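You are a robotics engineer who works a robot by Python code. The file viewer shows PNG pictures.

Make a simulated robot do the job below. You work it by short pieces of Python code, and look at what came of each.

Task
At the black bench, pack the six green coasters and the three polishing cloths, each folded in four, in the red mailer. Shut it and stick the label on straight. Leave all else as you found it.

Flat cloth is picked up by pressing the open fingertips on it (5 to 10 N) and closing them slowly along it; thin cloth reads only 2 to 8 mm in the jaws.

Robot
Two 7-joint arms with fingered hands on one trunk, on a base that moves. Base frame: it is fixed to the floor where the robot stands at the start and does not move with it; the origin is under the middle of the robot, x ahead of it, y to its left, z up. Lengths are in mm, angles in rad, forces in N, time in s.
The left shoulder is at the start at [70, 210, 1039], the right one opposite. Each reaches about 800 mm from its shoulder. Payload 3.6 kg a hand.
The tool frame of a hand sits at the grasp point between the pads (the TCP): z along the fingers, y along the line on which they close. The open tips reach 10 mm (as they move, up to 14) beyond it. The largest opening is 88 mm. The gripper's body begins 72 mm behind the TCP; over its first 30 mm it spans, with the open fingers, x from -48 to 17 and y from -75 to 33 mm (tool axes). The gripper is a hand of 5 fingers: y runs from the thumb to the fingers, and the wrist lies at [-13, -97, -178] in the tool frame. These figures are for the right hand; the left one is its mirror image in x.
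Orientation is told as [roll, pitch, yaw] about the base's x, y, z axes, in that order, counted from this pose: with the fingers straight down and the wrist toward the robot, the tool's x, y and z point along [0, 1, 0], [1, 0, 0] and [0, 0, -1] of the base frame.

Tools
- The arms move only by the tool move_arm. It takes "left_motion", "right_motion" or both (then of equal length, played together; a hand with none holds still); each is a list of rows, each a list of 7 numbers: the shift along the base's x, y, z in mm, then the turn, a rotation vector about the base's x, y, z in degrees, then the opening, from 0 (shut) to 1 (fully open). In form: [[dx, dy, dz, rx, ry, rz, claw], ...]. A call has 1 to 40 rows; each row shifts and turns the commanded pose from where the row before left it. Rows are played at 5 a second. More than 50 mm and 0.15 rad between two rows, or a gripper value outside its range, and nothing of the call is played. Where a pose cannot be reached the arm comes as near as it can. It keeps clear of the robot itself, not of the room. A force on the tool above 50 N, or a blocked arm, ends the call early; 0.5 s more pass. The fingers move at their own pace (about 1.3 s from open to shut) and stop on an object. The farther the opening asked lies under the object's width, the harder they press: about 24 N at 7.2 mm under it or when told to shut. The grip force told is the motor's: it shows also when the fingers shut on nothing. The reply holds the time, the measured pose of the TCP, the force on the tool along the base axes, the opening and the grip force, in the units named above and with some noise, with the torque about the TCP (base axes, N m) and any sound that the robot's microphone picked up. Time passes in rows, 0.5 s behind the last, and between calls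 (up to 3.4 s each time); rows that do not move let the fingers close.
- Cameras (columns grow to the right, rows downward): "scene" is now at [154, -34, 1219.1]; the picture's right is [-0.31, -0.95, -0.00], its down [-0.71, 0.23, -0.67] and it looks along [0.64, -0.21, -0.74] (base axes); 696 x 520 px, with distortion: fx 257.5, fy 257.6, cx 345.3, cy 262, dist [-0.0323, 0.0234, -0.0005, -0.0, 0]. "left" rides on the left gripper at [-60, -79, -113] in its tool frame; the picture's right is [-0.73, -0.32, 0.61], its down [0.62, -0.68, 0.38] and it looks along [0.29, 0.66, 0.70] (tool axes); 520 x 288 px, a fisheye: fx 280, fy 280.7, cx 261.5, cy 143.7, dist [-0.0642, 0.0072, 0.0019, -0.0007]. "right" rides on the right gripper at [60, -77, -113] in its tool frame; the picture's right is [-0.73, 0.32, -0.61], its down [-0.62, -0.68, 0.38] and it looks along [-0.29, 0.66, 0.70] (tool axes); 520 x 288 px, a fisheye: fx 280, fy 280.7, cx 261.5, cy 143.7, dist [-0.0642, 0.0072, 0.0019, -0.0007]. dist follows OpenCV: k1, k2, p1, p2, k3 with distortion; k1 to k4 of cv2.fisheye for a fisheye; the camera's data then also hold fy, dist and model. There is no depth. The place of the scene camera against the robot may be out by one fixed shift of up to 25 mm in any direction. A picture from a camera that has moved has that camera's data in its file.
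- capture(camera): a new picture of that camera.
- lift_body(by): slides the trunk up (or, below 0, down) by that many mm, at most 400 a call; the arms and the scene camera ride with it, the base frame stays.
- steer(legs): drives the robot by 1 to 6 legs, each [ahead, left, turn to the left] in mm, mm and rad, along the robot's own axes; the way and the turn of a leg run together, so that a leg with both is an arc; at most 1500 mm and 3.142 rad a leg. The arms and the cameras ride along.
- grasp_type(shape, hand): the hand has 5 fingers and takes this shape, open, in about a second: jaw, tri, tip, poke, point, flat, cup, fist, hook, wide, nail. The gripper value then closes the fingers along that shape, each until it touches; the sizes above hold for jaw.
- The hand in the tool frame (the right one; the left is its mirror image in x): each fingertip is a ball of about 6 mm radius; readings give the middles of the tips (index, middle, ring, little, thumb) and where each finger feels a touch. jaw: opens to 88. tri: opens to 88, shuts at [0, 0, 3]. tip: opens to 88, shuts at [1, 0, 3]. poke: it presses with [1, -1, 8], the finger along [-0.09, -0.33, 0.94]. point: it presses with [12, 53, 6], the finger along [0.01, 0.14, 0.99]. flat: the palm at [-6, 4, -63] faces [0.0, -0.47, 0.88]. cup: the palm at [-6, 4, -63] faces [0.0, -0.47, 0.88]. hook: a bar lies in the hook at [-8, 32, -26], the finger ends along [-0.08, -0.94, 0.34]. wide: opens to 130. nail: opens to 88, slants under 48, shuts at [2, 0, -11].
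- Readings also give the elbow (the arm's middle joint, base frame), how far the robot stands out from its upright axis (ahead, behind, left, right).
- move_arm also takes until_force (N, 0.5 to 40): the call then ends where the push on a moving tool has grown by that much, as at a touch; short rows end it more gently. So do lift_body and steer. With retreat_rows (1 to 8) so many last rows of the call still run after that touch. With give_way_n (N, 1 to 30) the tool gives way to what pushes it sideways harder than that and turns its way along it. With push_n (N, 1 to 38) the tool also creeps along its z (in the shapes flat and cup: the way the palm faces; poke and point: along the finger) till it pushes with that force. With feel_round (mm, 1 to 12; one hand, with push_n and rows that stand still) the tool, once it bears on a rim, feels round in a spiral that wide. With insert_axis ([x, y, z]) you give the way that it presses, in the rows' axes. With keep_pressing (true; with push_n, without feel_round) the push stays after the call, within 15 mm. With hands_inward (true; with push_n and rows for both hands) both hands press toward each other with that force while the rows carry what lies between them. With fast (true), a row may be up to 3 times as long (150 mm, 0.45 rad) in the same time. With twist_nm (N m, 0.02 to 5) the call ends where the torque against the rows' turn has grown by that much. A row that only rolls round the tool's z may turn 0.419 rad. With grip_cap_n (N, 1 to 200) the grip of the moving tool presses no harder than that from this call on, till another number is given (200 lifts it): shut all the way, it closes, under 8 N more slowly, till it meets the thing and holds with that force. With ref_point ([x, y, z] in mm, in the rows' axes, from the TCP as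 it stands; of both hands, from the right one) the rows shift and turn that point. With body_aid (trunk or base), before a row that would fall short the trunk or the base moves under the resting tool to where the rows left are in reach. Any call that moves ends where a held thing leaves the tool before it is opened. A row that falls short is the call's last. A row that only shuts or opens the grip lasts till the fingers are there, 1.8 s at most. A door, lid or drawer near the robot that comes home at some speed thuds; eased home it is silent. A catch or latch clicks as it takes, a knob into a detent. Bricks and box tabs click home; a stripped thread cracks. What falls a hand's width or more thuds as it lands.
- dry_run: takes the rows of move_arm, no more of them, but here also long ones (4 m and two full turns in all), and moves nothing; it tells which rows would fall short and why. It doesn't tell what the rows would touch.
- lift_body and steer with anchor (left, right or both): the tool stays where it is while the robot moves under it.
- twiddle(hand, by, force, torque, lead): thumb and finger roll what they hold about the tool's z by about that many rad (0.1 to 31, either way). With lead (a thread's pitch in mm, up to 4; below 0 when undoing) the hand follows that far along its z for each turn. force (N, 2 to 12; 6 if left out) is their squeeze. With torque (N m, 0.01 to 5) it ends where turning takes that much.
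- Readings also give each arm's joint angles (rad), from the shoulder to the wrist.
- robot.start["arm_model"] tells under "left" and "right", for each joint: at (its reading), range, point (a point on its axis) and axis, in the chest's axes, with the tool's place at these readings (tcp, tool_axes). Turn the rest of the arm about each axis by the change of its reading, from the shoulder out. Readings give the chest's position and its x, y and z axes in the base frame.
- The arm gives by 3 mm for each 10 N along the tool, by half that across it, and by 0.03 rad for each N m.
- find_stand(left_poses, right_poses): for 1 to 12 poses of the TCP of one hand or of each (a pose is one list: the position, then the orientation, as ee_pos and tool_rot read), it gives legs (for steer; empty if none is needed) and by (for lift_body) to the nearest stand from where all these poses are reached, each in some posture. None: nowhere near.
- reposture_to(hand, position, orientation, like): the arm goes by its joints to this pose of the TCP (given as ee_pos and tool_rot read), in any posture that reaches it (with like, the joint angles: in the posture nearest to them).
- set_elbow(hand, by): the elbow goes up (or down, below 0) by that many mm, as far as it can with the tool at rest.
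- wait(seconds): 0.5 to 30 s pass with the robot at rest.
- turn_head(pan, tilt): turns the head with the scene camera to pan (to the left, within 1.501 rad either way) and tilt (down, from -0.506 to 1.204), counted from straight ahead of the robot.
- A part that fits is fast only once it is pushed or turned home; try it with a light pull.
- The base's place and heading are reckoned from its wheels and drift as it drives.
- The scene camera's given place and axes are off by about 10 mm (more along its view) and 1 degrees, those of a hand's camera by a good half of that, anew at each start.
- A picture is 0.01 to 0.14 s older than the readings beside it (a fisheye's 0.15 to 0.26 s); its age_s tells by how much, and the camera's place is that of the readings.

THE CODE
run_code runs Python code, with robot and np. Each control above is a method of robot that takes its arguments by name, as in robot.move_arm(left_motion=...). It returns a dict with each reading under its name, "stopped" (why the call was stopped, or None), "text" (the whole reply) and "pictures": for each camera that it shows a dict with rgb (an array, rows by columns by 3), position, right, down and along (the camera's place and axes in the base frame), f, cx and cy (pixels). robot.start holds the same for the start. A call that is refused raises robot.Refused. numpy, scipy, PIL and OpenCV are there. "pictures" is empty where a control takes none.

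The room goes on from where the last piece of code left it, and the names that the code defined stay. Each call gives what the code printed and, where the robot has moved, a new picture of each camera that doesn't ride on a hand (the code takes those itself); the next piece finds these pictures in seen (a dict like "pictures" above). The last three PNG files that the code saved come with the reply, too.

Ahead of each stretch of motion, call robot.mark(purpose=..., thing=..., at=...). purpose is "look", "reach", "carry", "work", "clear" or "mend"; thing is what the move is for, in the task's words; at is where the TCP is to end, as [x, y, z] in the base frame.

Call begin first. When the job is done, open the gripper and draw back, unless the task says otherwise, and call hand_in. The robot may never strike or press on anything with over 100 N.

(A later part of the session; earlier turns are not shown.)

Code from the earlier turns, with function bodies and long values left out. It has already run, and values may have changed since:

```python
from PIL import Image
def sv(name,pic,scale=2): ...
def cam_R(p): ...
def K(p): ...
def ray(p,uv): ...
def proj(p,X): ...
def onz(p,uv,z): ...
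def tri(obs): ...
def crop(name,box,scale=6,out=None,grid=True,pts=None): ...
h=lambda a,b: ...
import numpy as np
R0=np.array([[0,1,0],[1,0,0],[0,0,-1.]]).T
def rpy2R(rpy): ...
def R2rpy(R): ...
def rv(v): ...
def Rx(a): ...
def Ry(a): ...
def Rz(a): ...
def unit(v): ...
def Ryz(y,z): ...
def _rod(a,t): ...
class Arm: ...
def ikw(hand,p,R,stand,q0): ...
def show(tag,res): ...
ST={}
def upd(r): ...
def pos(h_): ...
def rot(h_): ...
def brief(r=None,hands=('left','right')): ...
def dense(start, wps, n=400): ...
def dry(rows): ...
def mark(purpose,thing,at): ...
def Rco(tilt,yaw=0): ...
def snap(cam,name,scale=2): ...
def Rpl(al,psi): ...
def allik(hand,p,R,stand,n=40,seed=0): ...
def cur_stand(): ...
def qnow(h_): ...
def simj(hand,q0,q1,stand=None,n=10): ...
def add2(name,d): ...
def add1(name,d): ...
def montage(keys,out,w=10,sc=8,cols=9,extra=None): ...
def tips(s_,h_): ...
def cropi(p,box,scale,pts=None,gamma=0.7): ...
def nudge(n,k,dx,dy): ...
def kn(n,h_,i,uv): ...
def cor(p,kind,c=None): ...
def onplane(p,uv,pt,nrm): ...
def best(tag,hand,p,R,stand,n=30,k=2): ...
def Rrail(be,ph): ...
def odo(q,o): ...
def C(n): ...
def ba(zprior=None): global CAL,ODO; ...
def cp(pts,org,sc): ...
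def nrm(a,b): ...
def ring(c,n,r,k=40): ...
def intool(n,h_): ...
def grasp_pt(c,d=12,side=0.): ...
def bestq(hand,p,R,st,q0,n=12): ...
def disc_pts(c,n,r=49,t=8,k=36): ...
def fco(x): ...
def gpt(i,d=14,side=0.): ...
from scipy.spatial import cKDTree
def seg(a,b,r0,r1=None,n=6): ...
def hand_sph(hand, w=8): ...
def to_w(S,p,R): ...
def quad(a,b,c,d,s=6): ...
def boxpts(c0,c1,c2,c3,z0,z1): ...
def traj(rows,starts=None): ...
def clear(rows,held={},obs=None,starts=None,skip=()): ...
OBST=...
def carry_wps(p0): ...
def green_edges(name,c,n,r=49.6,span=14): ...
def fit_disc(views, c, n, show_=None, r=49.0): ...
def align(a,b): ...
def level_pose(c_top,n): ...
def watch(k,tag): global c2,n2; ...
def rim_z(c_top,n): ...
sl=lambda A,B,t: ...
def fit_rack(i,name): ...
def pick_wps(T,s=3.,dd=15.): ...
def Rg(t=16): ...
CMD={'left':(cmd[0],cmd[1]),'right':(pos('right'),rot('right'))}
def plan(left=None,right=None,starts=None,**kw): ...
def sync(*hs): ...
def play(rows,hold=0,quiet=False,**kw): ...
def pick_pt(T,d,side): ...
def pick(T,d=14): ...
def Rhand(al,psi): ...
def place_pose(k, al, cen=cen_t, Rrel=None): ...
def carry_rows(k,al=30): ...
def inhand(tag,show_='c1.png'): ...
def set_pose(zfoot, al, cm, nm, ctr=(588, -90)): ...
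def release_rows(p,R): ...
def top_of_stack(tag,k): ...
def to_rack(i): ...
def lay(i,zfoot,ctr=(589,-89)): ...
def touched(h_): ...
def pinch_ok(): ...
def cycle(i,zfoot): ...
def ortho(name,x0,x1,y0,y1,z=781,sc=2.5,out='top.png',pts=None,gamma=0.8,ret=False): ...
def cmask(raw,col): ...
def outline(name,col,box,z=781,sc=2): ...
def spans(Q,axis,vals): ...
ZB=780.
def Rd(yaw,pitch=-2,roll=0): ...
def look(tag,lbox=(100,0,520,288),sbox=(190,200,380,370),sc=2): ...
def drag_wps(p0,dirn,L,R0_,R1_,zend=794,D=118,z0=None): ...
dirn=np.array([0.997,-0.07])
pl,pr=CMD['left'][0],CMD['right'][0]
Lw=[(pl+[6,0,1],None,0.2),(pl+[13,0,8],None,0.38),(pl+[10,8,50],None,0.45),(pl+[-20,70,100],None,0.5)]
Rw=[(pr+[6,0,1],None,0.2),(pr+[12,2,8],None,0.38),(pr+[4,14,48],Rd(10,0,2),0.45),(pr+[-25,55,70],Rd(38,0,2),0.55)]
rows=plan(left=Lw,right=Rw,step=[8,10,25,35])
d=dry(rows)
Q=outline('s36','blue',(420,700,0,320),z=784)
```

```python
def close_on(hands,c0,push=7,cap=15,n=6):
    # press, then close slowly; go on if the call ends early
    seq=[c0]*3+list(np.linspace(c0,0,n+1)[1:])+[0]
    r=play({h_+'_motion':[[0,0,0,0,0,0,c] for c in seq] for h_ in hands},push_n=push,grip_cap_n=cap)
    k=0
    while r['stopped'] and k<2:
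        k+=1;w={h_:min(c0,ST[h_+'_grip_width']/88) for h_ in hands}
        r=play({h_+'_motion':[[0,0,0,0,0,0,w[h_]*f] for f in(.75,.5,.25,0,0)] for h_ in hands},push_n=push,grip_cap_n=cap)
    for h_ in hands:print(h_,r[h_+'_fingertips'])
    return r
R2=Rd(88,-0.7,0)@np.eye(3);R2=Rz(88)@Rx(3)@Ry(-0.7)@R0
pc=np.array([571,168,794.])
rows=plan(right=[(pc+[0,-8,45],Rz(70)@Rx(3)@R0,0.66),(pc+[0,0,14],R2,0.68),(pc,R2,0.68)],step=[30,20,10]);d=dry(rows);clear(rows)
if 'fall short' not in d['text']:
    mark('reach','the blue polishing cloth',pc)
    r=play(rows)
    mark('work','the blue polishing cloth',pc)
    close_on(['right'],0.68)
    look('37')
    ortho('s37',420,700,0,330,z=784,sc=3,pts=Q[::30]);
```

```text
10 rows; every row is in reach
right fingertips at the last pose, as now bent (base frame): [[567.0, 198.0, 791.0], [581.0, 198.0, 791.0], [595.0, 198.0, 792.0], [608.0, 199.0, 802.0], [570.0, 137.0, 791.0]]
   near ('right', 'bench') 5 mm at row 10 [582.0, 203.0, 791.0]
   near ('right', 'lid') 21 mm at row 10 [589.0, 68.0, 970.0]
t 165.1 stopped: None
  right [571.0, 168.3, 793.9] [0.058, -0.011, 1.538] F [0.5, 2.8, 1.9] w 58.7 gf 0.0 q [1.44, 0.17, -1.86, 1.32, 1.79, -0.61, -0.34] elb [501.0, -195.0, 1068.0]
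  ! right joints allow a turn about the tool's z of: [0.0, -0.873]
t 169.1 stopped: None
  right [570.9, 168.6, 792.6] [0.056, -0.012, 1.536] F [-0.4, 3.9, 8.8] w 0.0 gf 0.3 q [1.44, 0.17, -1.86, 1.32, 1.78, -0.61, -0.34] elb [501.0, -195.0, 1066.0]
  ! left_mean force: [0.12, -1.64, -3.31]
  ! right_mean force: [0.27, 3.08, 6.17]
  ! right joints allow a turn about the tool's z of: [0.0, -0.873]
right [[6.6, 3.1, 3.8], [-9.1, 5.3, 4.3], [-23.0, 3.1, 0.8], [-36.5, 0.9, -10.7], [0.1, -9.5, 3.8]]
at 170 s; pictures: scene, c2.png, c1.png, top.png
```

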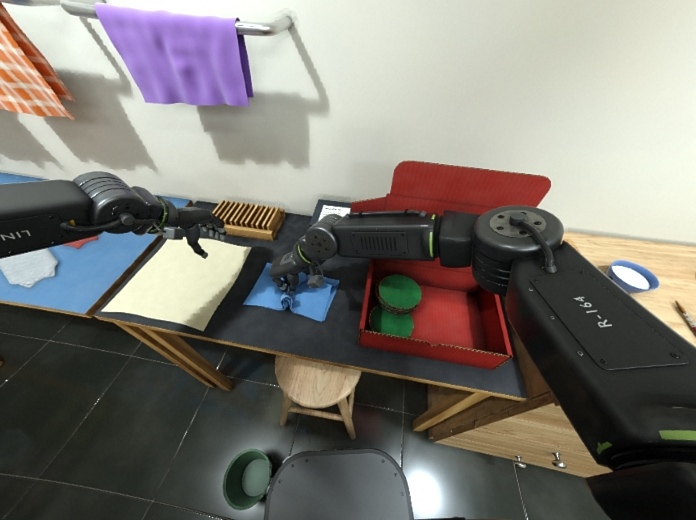

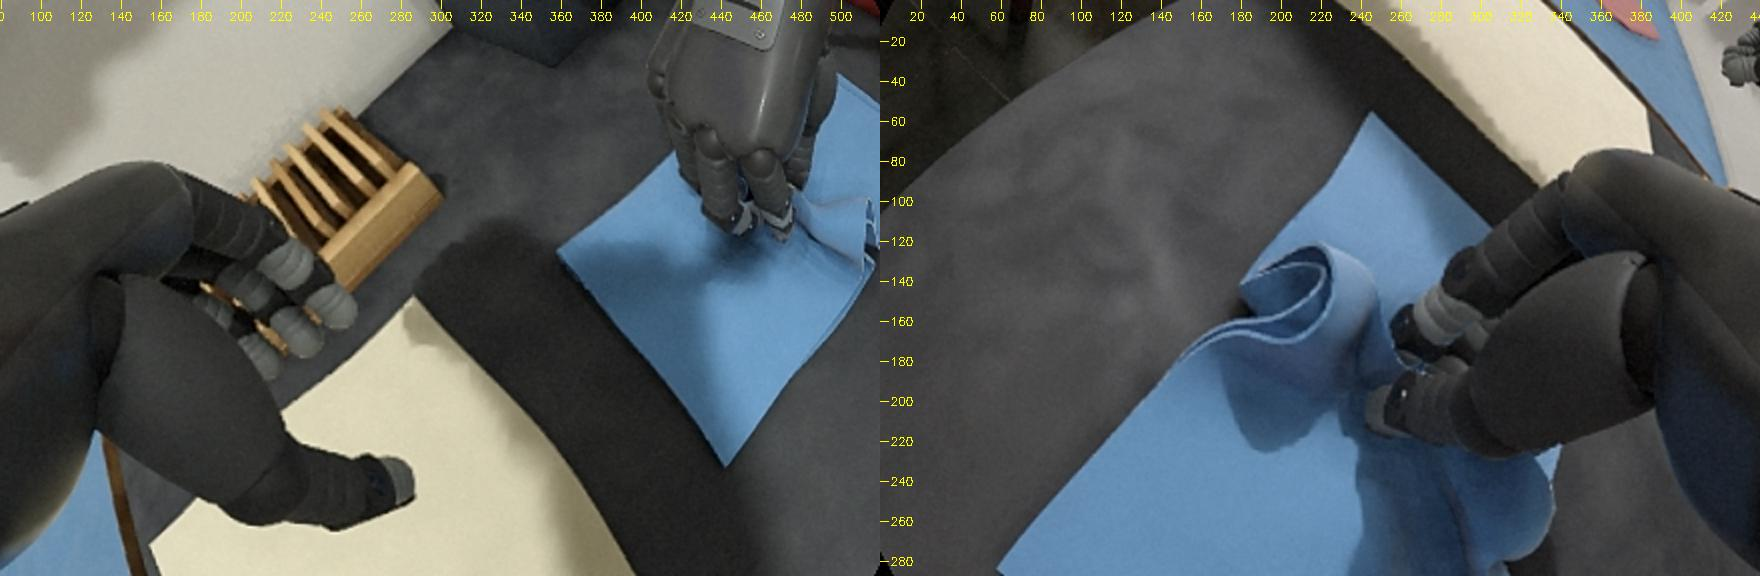

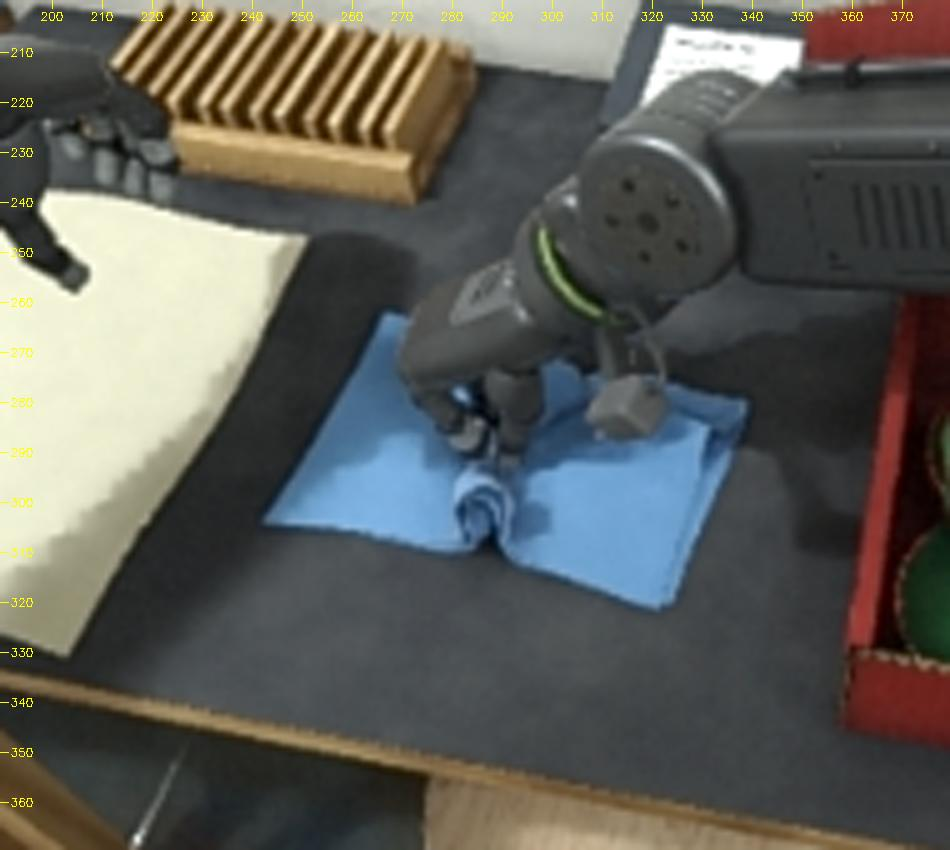

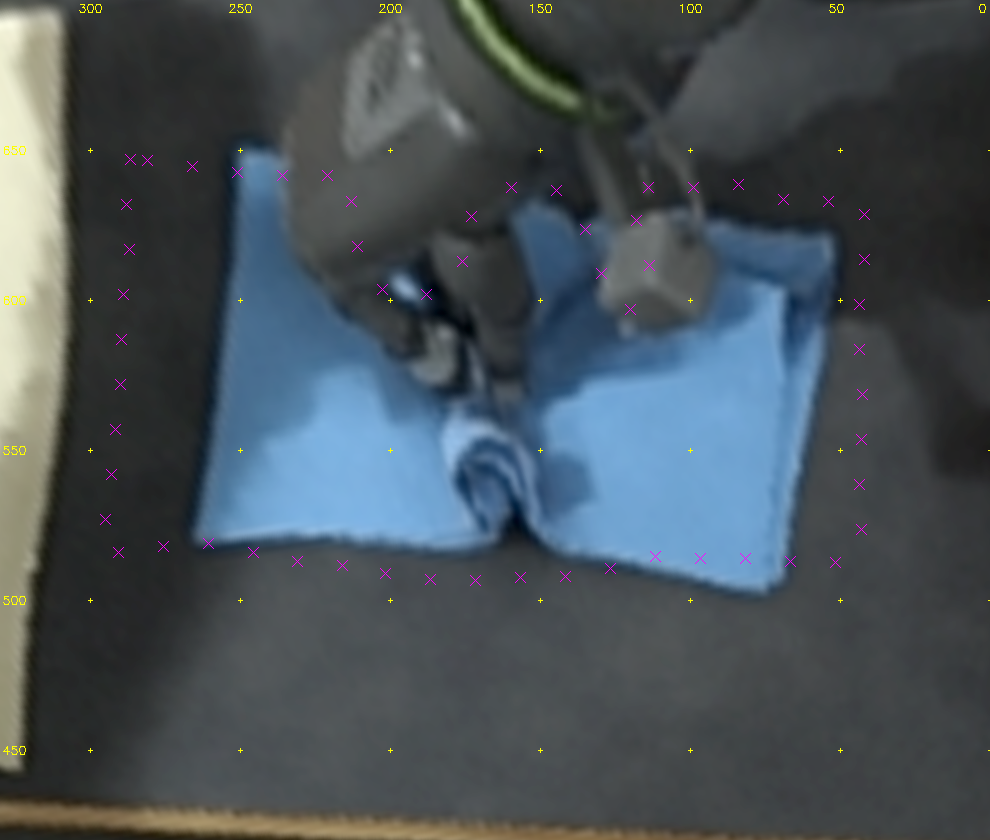

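```python
sync('right')
mark('work','the blue polishing cloth',pos('right')+[0,0,30])
r=play({'right_motion':[[0,0,0,0,0,0,0],[0,0,4,0,0,0,0],[0,0,8,0,0,0,0],[0,0,10,0,0,0,0],[0,0,10,0,0,0,0]]},grip_cap_n=15);print(r['right_fingertips'])
sync('right')
look('38')
```

```text
right is off its command by [-0.2 -0.9 -2.9]
t 171.3 stopped: None
  right [570.7, 167.7, 821.7] [0.056, -0.012, 1.538] F [0.0, 3.1, 1.7] w 0.0 gf 15.0 q [1.49, 0.19, -1.83, 1.37, 1.78, -0.65, -0.29] elb [503.0, -201.0, 1083.0]
  ! right joints allow a turn about the tool's z of: [0.175, -0.873]
[[4.0, 2.0, 4.2], [-9.8, 2.8, 2.2], [-23.6, -1.5, 0.9], [-36.7, 0.6, -11.5], [-2.1, -8.0, 3.6]]
at 171 s; pictures: scene, c2.png, c1.png
```

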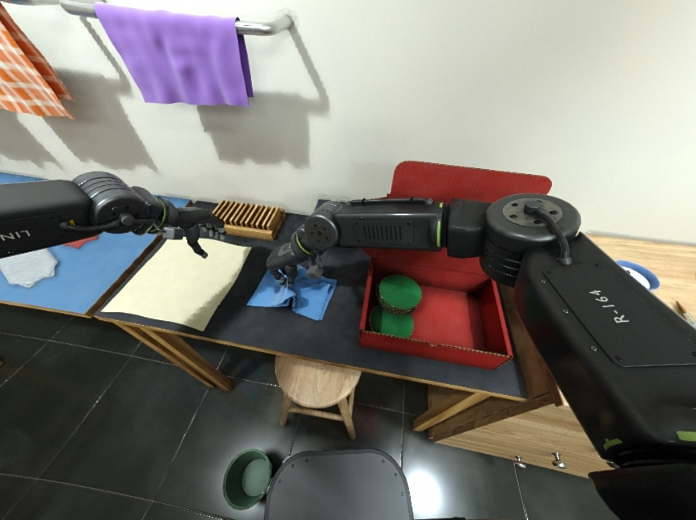

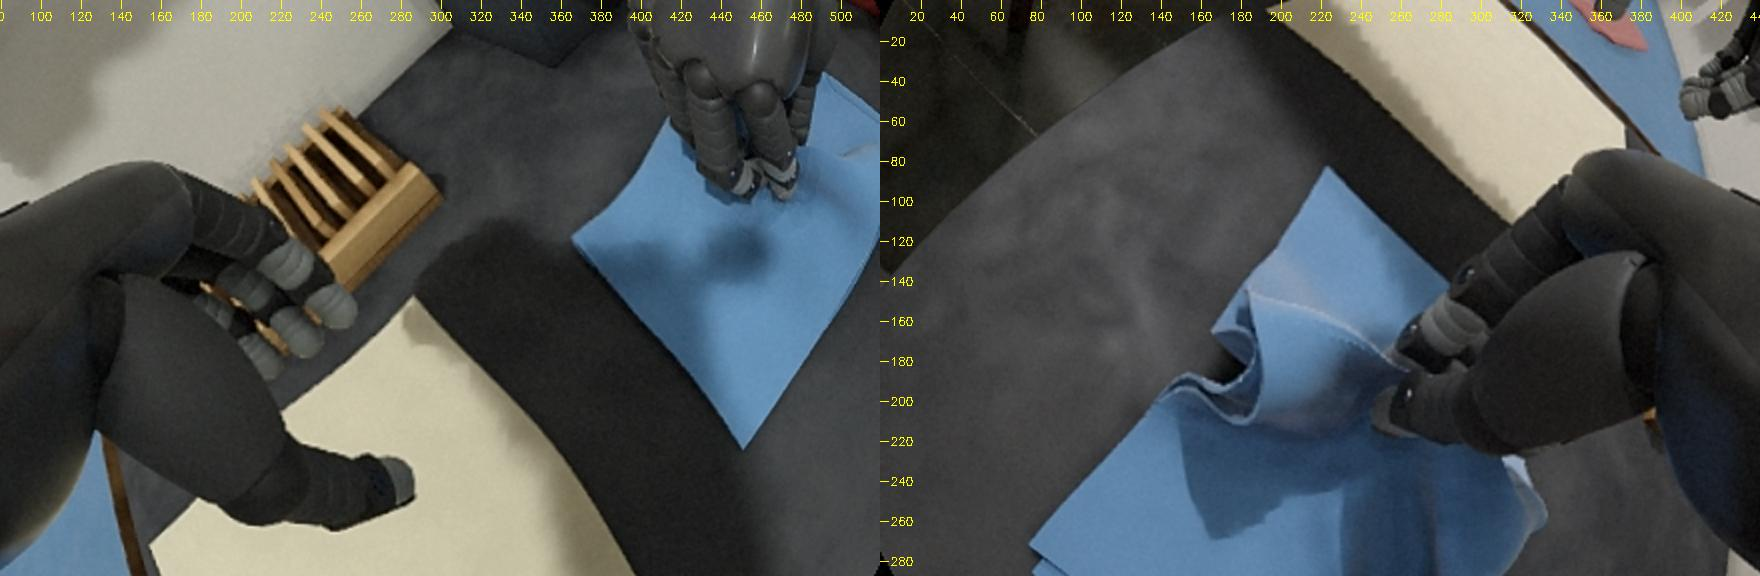

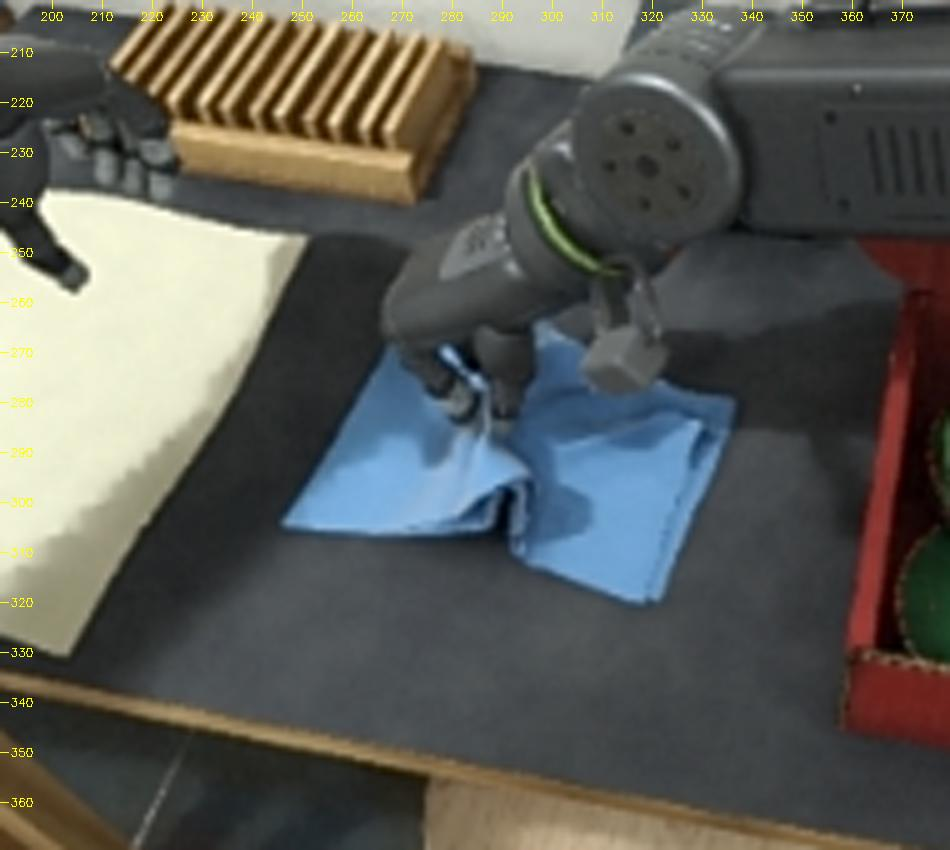

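```python
mark('work','the blue polishing cloth',pos('right')+[0,0,45])
r=play(plan(right=[(CMD['right'][0]+[0,0,45],None,0)],step=15));print(r['right_fingertips'])
look('39')
```

```text
t 172.8 stopped: None
  right [571.0, 168.3, 866.8] [0.058, -0.011, 1.536] F [0.1, 2.7, 1.8] w 0.0 gf 15.2 q [1.57, 0.21, -1.81, 1.42, 1.82, -0.7, -0.26] elb [505.0, -206.0, 1111.0]
  ! right joints allow a turn about the tool's z of: [0.175, -0.873]
[[4.0, 2.0, 4.2], [-9.8, 2.8, 2.2], [-23.6, -1.5, 0.9], [-36.7, 0.6, -11.5], [-2.1, -8.0, 3.6]]
at 173 s; pictures: scene, c2.png, c1.png
```

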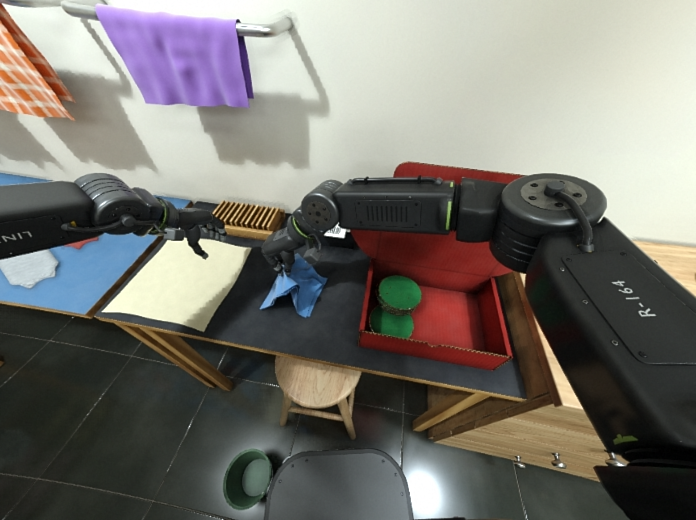

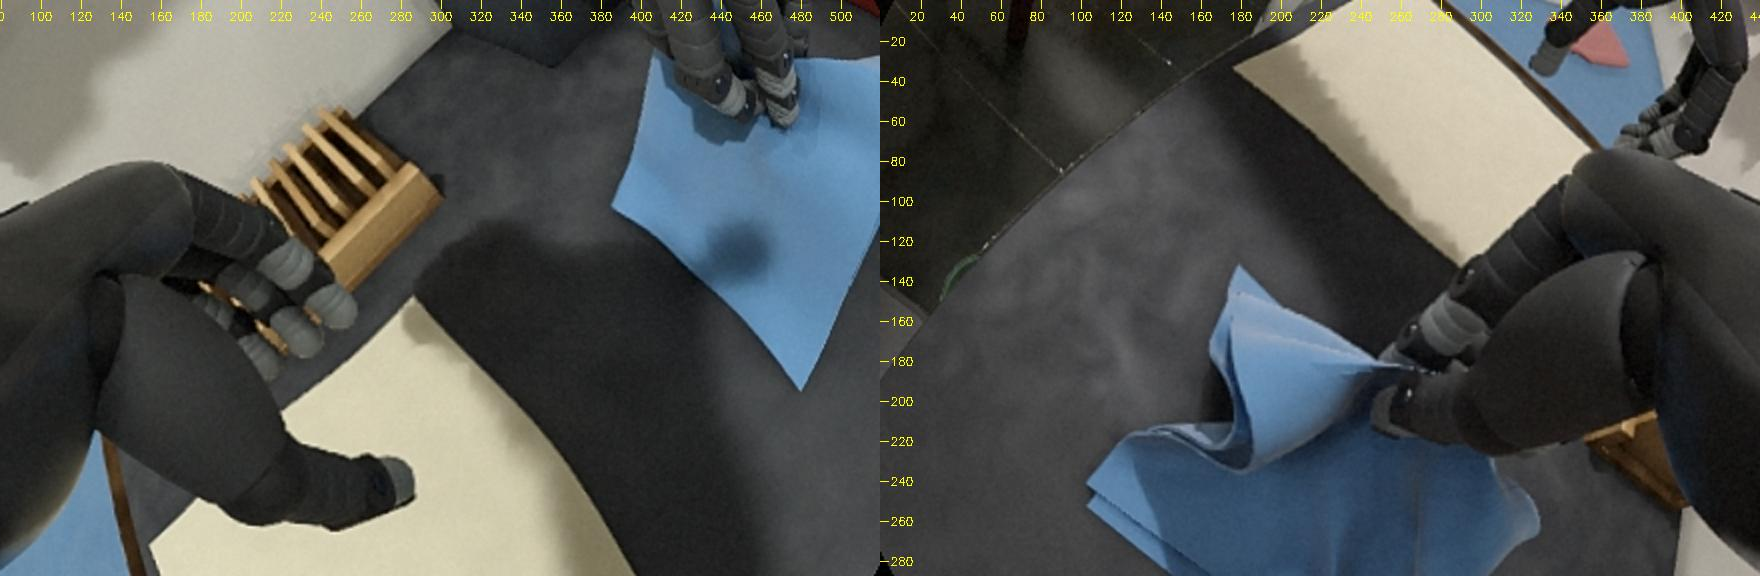

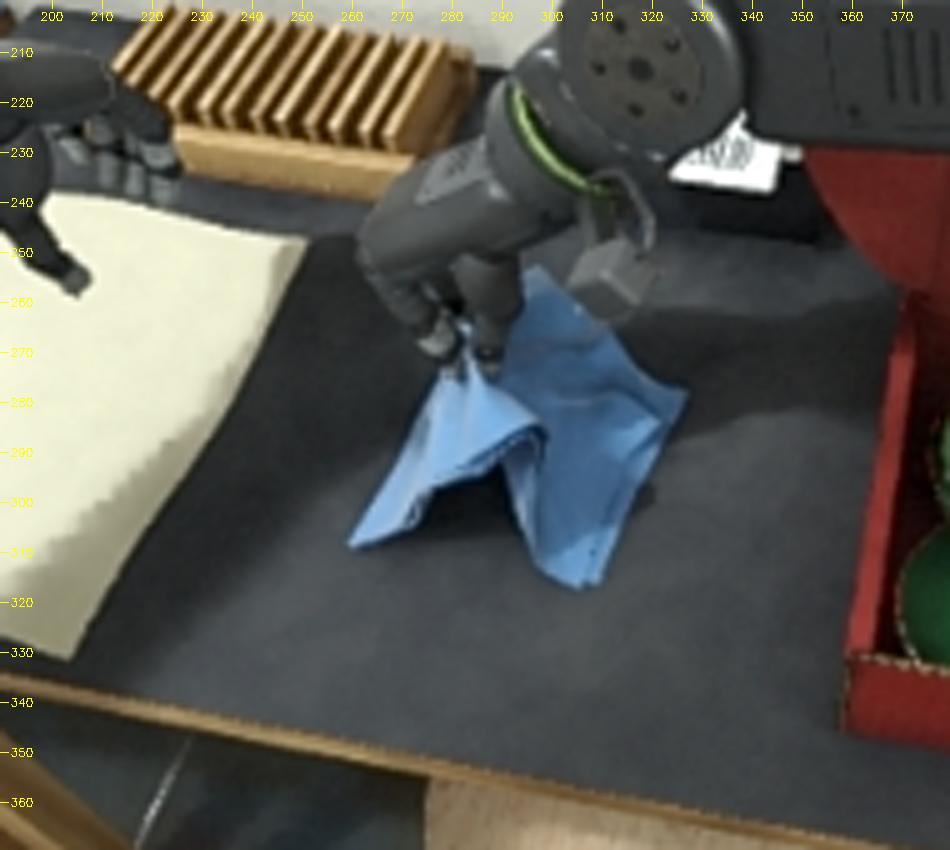

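```python
tp=np.array([545,120,990.])
rows=plan(right=[([566,165,930],None,0),(tp,Rz(80)@Rx(3)@R0,0)],step=28);d=dry(rows);clear(rows)
mark('carry','the blue polishing cloth',tp)
r=play(rows,hold=2);print(r['right_fingertips'])
look('40',sbox=(210,170,400,340))
```

```text
7 rows; every row is in reach
right fingertips at the last pose, as now bent (base frame): [[541.0, 123.0, 987.0], [554.0, 122.0, 987.0], [567.0, 115.0, 989.0], [581.0, 114.0, 999.0], [545.0, 112.0, 986.0]]
t 174.6 stopped: None
  right [544.9, 120.4, 990.7] [0.047, -0.007, 1.391] F [0.3, 2.3, 1.0] w 0.0 gf 15.4 q [1.87, 0.4, -1.78, 1.76, 1.8, -0.78, 0.12] elb [492.0, -268.0, 1199.0]
  ! left_mean force: [-0.11, -1.09, -3.19]
  ! right_mean force: [-0.21, 2.4, 1.37]
  ! right joints allow a turn about the tool's z of: [2.094, -1.047]
[[4.0, 2.0, 4.2], [-9.8, 2.8, 2.2], [-23.6, -1.5, 0.9], [-36.7, 0.6, -11.5], [-2.1, -8.0, 3.6]]
at 176 s; pictures: scene, c2.png, c1.png
```

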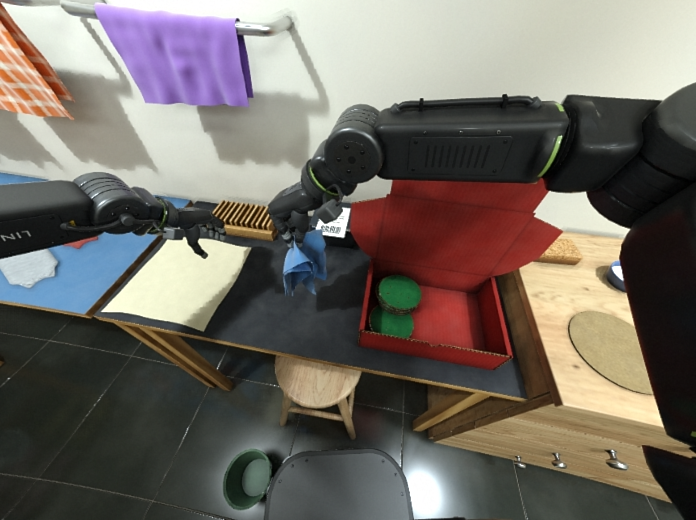

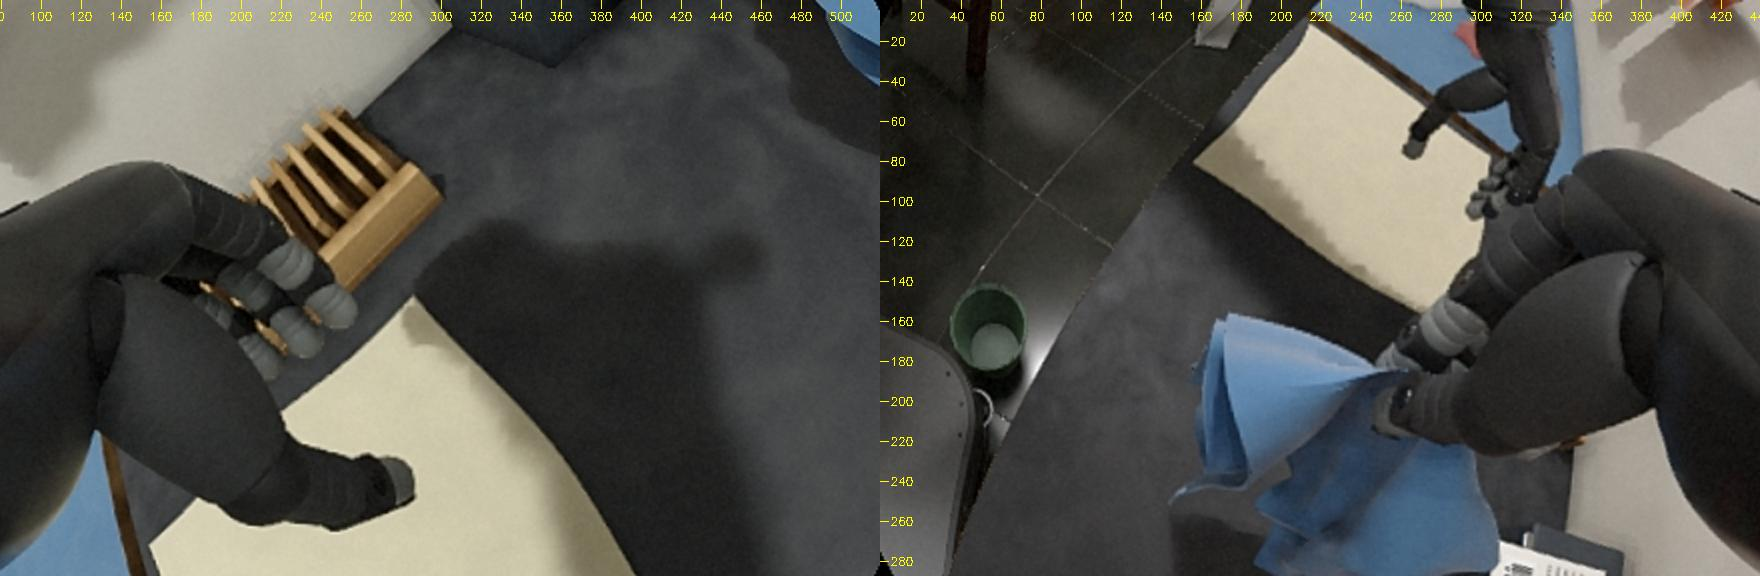

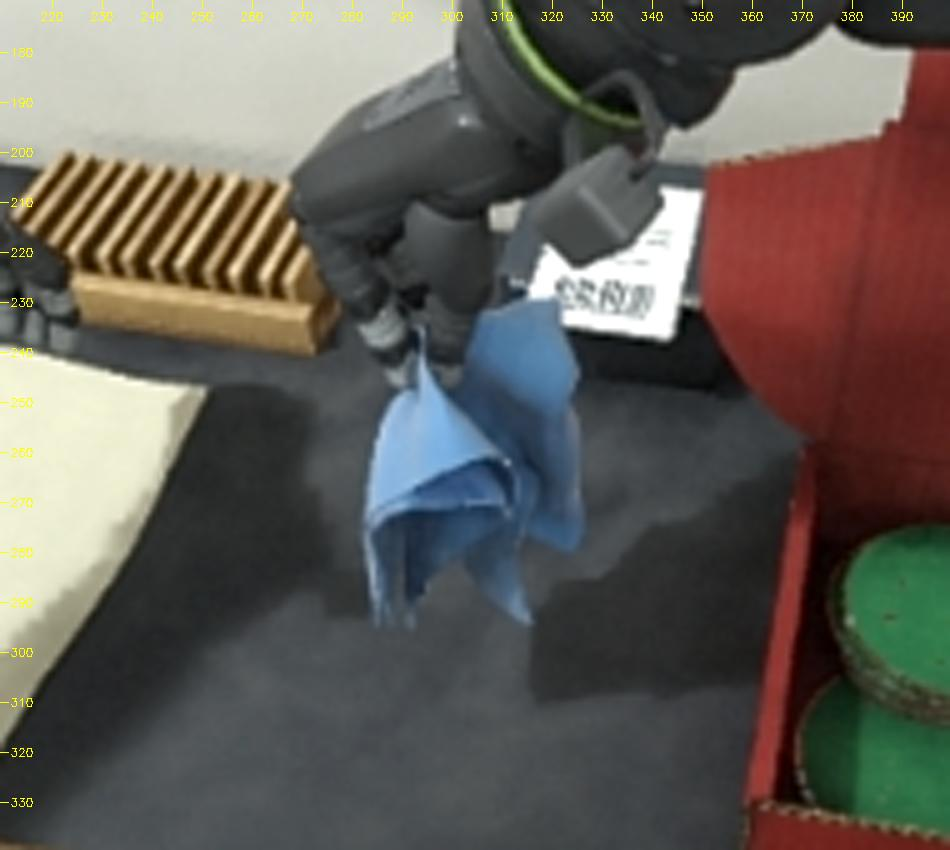

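```python
print(tri([(C('s40'),(285,294)),(C('r40'),(145,249))]))
RB=Rz(87)@Rx(3)@R0
def box_wps(zf,L=120,y0=-252,y1=-154,x=543,zend=24):
    D=y1-y0
    w=[([540,-60,992],None,0),([x-6,y0+25,985],RB,0),([x-4,y0,zf+L+22],RB,0)]
    for d,z in[(0.04,L-2),(.32,L*.86),(.62,L*.63),(.86,L*.38),(1,zend)]:w.append(([x-4+4*d,y0+D*d,zf+z],RB,0))
    return w
Rw=box_wps(782.5)
stp=[40,36,22,14,13,13,13,12]
OBST['stack']=cKDTree(np.vstack([ring(np.array([594,-90,z]),np.array([0,0,1.]),r_,50) for z in(790,800,810,814) for r_ in(50,40,30)]))
rows=plan(right=Rw,step=stp);d=dry(rows);rep=clear(rows)
if 'fall short' not in d['text']:
    mark('carry','the blue polishing cloth',Rw[-1][0])
    r=play(rows)
    look('41',sbox=(350,220,540,380))
```

```text
(array([500.4, 108.4, 903.2]), array([27.7, 27.7]))
26 rows; every row is in reach
right fingertips at the last pose, as now bent (base frame): [[539.0, -151.0, 804.0], [552.0, -151.0, 803.0], [566.0, -156.0, 805.0], [580.0, -156.0, 816.0], [544.0, -162.0, 802.0]]
   near ('right', 'stack') -2 mm at row 26 [567.0, -138.0, 817.0]
   near ('right', 'bench') 17 mm at row 26 [552.0, -149.0, 804.0]
   near ('right', 'lid') 29 mm at row 26 [559.0, -254.0, 986.0]
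t 181.8 stopped: None
  right [542.9, -154.7, 807.1] [0.052, 0.0, 1.517] F [-2.0, 1.2, 3.7] w 0.0 gf 7.3 q [1.53, 1.15, -1.96, 1.95, 1.93, -0.69, -0.83] elb [391.0, -464.0, 1100.0]
  ! right_touch: [-, [-13.4, 26.7, -10.7], [-27.4, 18.3, -11.4], -, -]
  ! right joints allow a turn about the tool's z of: [0.349, -2.618]
at 182 s; pictures: scene, c2.png, c1.png
```

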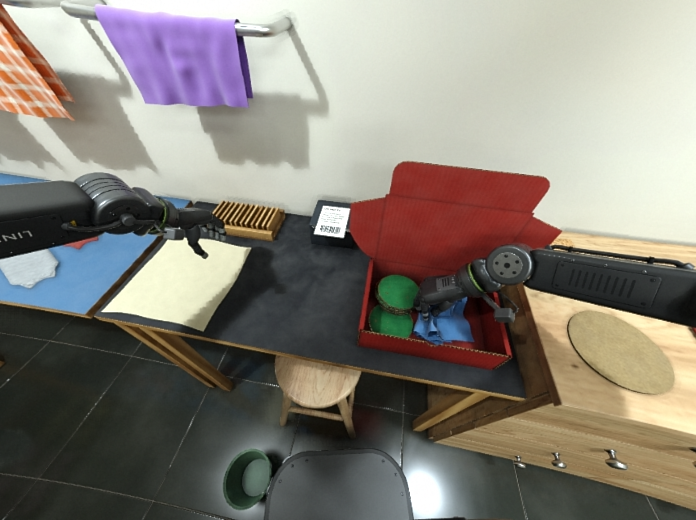

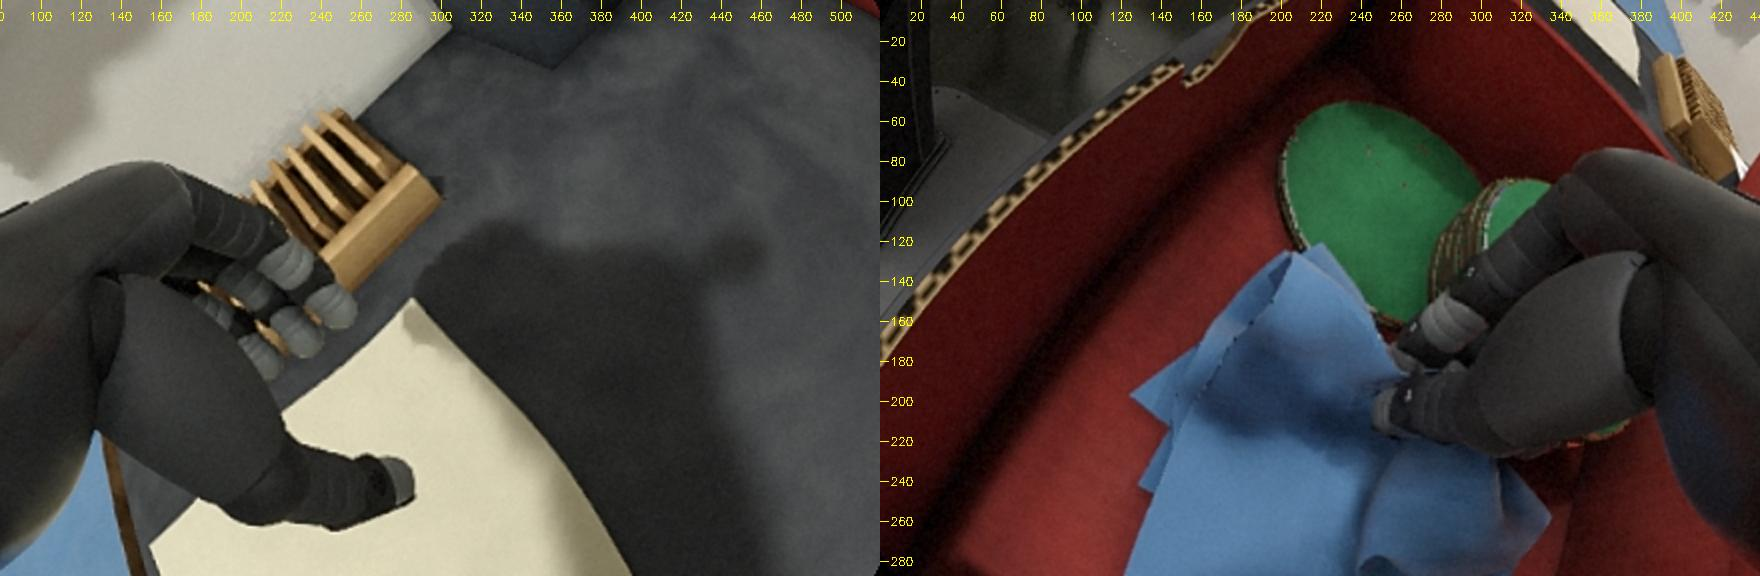

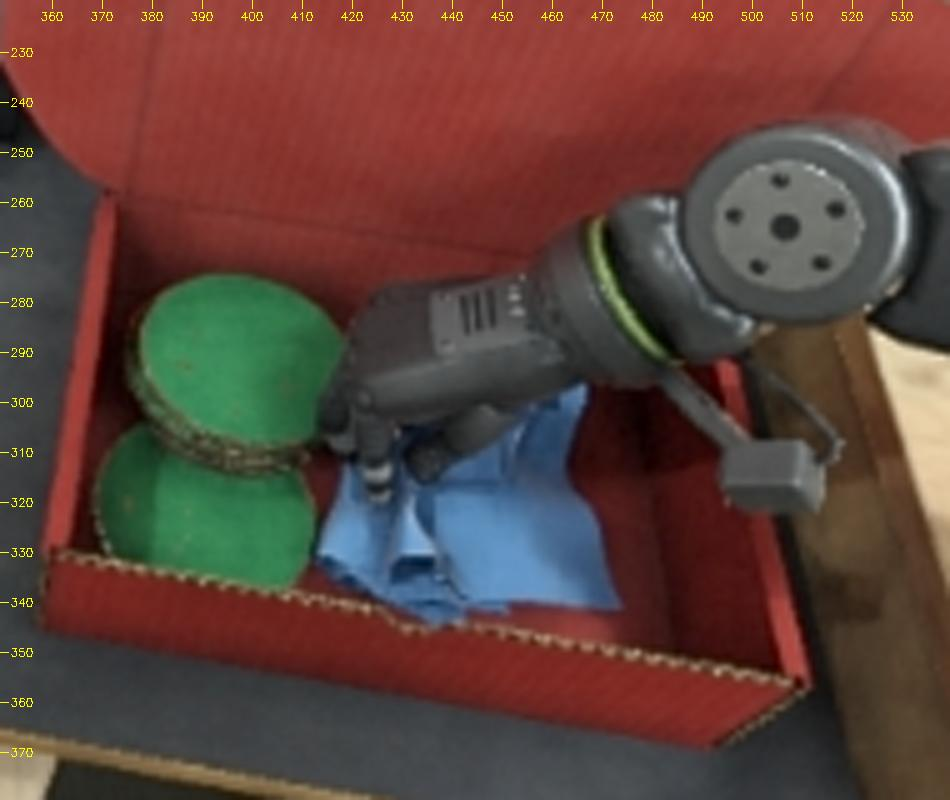

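```python
def over_wall(zf,x=540,yend=-159):
    Ra=Rz(75)@Rx(3)@R0
    return [([x,-385,982],Ra,0),([x,-345,938],Ra,0),([x,-292,897],Rz(82)@Rx(3)@R0,0),([x,-236,max(862,zf+62)],RB,0),([x,-188,max(832,zf+42)],RB,0),([x,yend,zf+29],RB,0)]
Rw=[([540,-190,870],None,0),([540,-235,975],None,0),([540,-320,995],Rz(78)@Rx(3)@R0,0)]+over_wall(782.5)
stp=[28,32,32,28,20,20,18,16,14]
rows=plan(right=Rw,step=stp);d=dry(rows);rep=clear(rows)
```

```text
29 rows; every row is in reach
right fingertips at the last pose, as now bent (base frame): [[534.0, -157.0, 809.0], [549.0, -156.0, 807.0], [563.0, -161.0, 810.0], [577.0, -161.0, 821.0], [541.0, -166.0, 807.0]]
   near ('right', 'stack') 5 mm at row 1 [567.0, -142.0, 823.0]
   near ('right', 'box') 20 mm at row 20 [539.0, -272.0, 880.0]
   near ('right', 'bench') 22 mm at row 29 [549.0, -155.0, 809.0]
   near ('right', 'lid') 28 mm at row 1 [560.0, -257.0, 991.0]
at 182 s; pictures: scene
```

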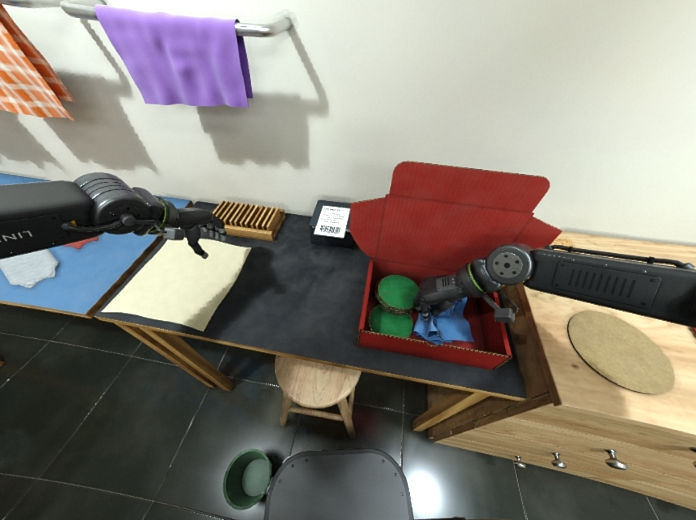

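```python
mark('mend','the blue polishing cloth',Rw[-1][0])
r=play(plan(right=Rw[:6],step=stp[:6]))
snap('scene','s42',0);snap('right','r42',2)
Image.fromarray(cropi('s42',(400,200,620,400),5,None,0.8)).save('c1.png')
```

```text
t 186.6 stopped: None
  right [540.0, -292.2, 897.4] [0.051, -0.005, 1.426] F [-0.3, 2.2, 2.1] w 0.0 gf 6.9 q [1.33, 1.55, -1.46, 1.93, 2.1, -1.1, -1.03] elb [284.0, -520.0, 1112.0]
  ! right joints allow a turn about the tool's z of: [1.745, -0.524]
at 188 s; pictures: scene, r42.png, c1.png
```

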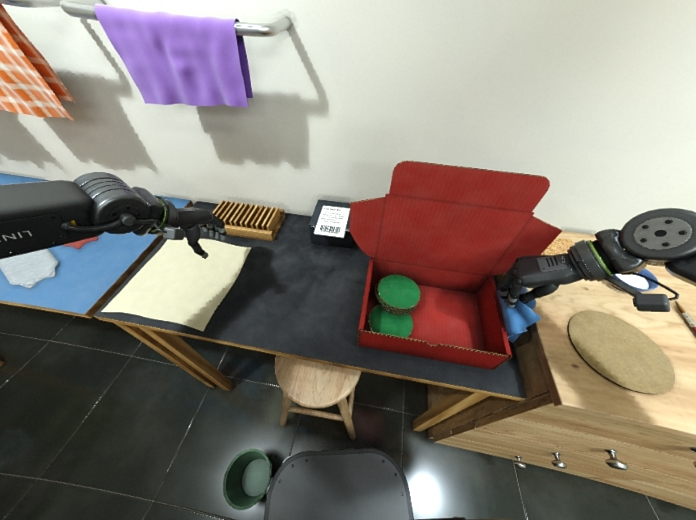

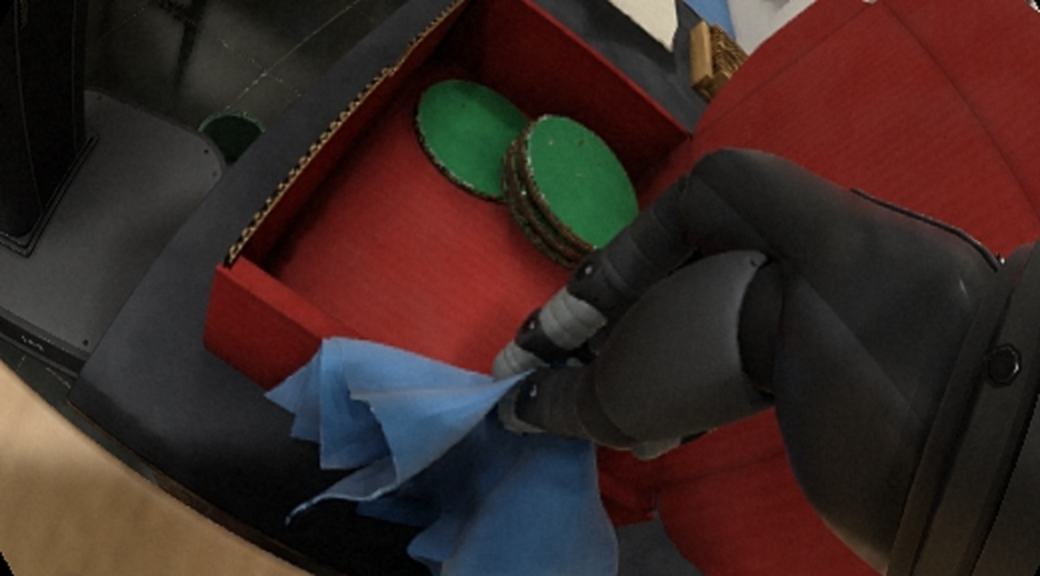

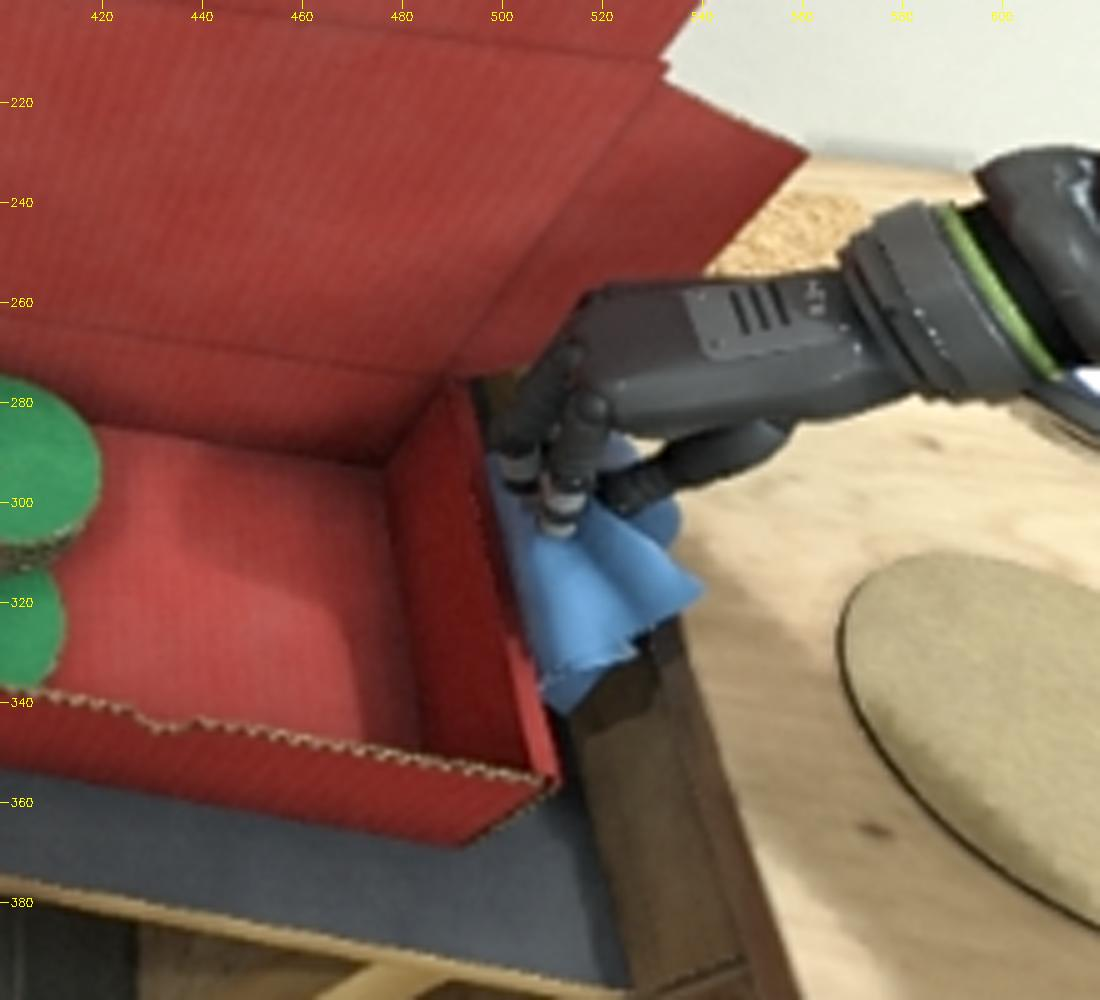

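```python
mark('carry','the blue polishing cloth',Rw[-1][0])
r=play(plan(right=Rw[6:],step=stp[6:]));print(r['right_fingertips'])
snap('scene','s43',0);snap('right','r43',2)
Image.fromarray(cropi('s43',(350,220,540,380),6,None,0.8)).save('c1.png')
```

```text
t 190.5 stopped: None
  right [539.9, -159.7, 811.6] [0.051, -0.004, 1.513] F [-0.3, 2.6, 2.9] w 0.0 gf 7.5 q [1.22, 1.2, -1.58, 1.97, 1.81, -0.82, -0.78] elb [372.0, -474.0, 1070.0]
  ! right joints allow a turn about the tool's z of: [1.571, -2.618]
[[4.0, 2.0, 4.2], [-9.1, 5.3, 3.1], [-23.6, -1.5, 0.9], [-36.7, 0.6, -11.5], [-2.9, -5.5, 3.5]]
at 190 s; pictures: scene, r43.png, c1.png
```

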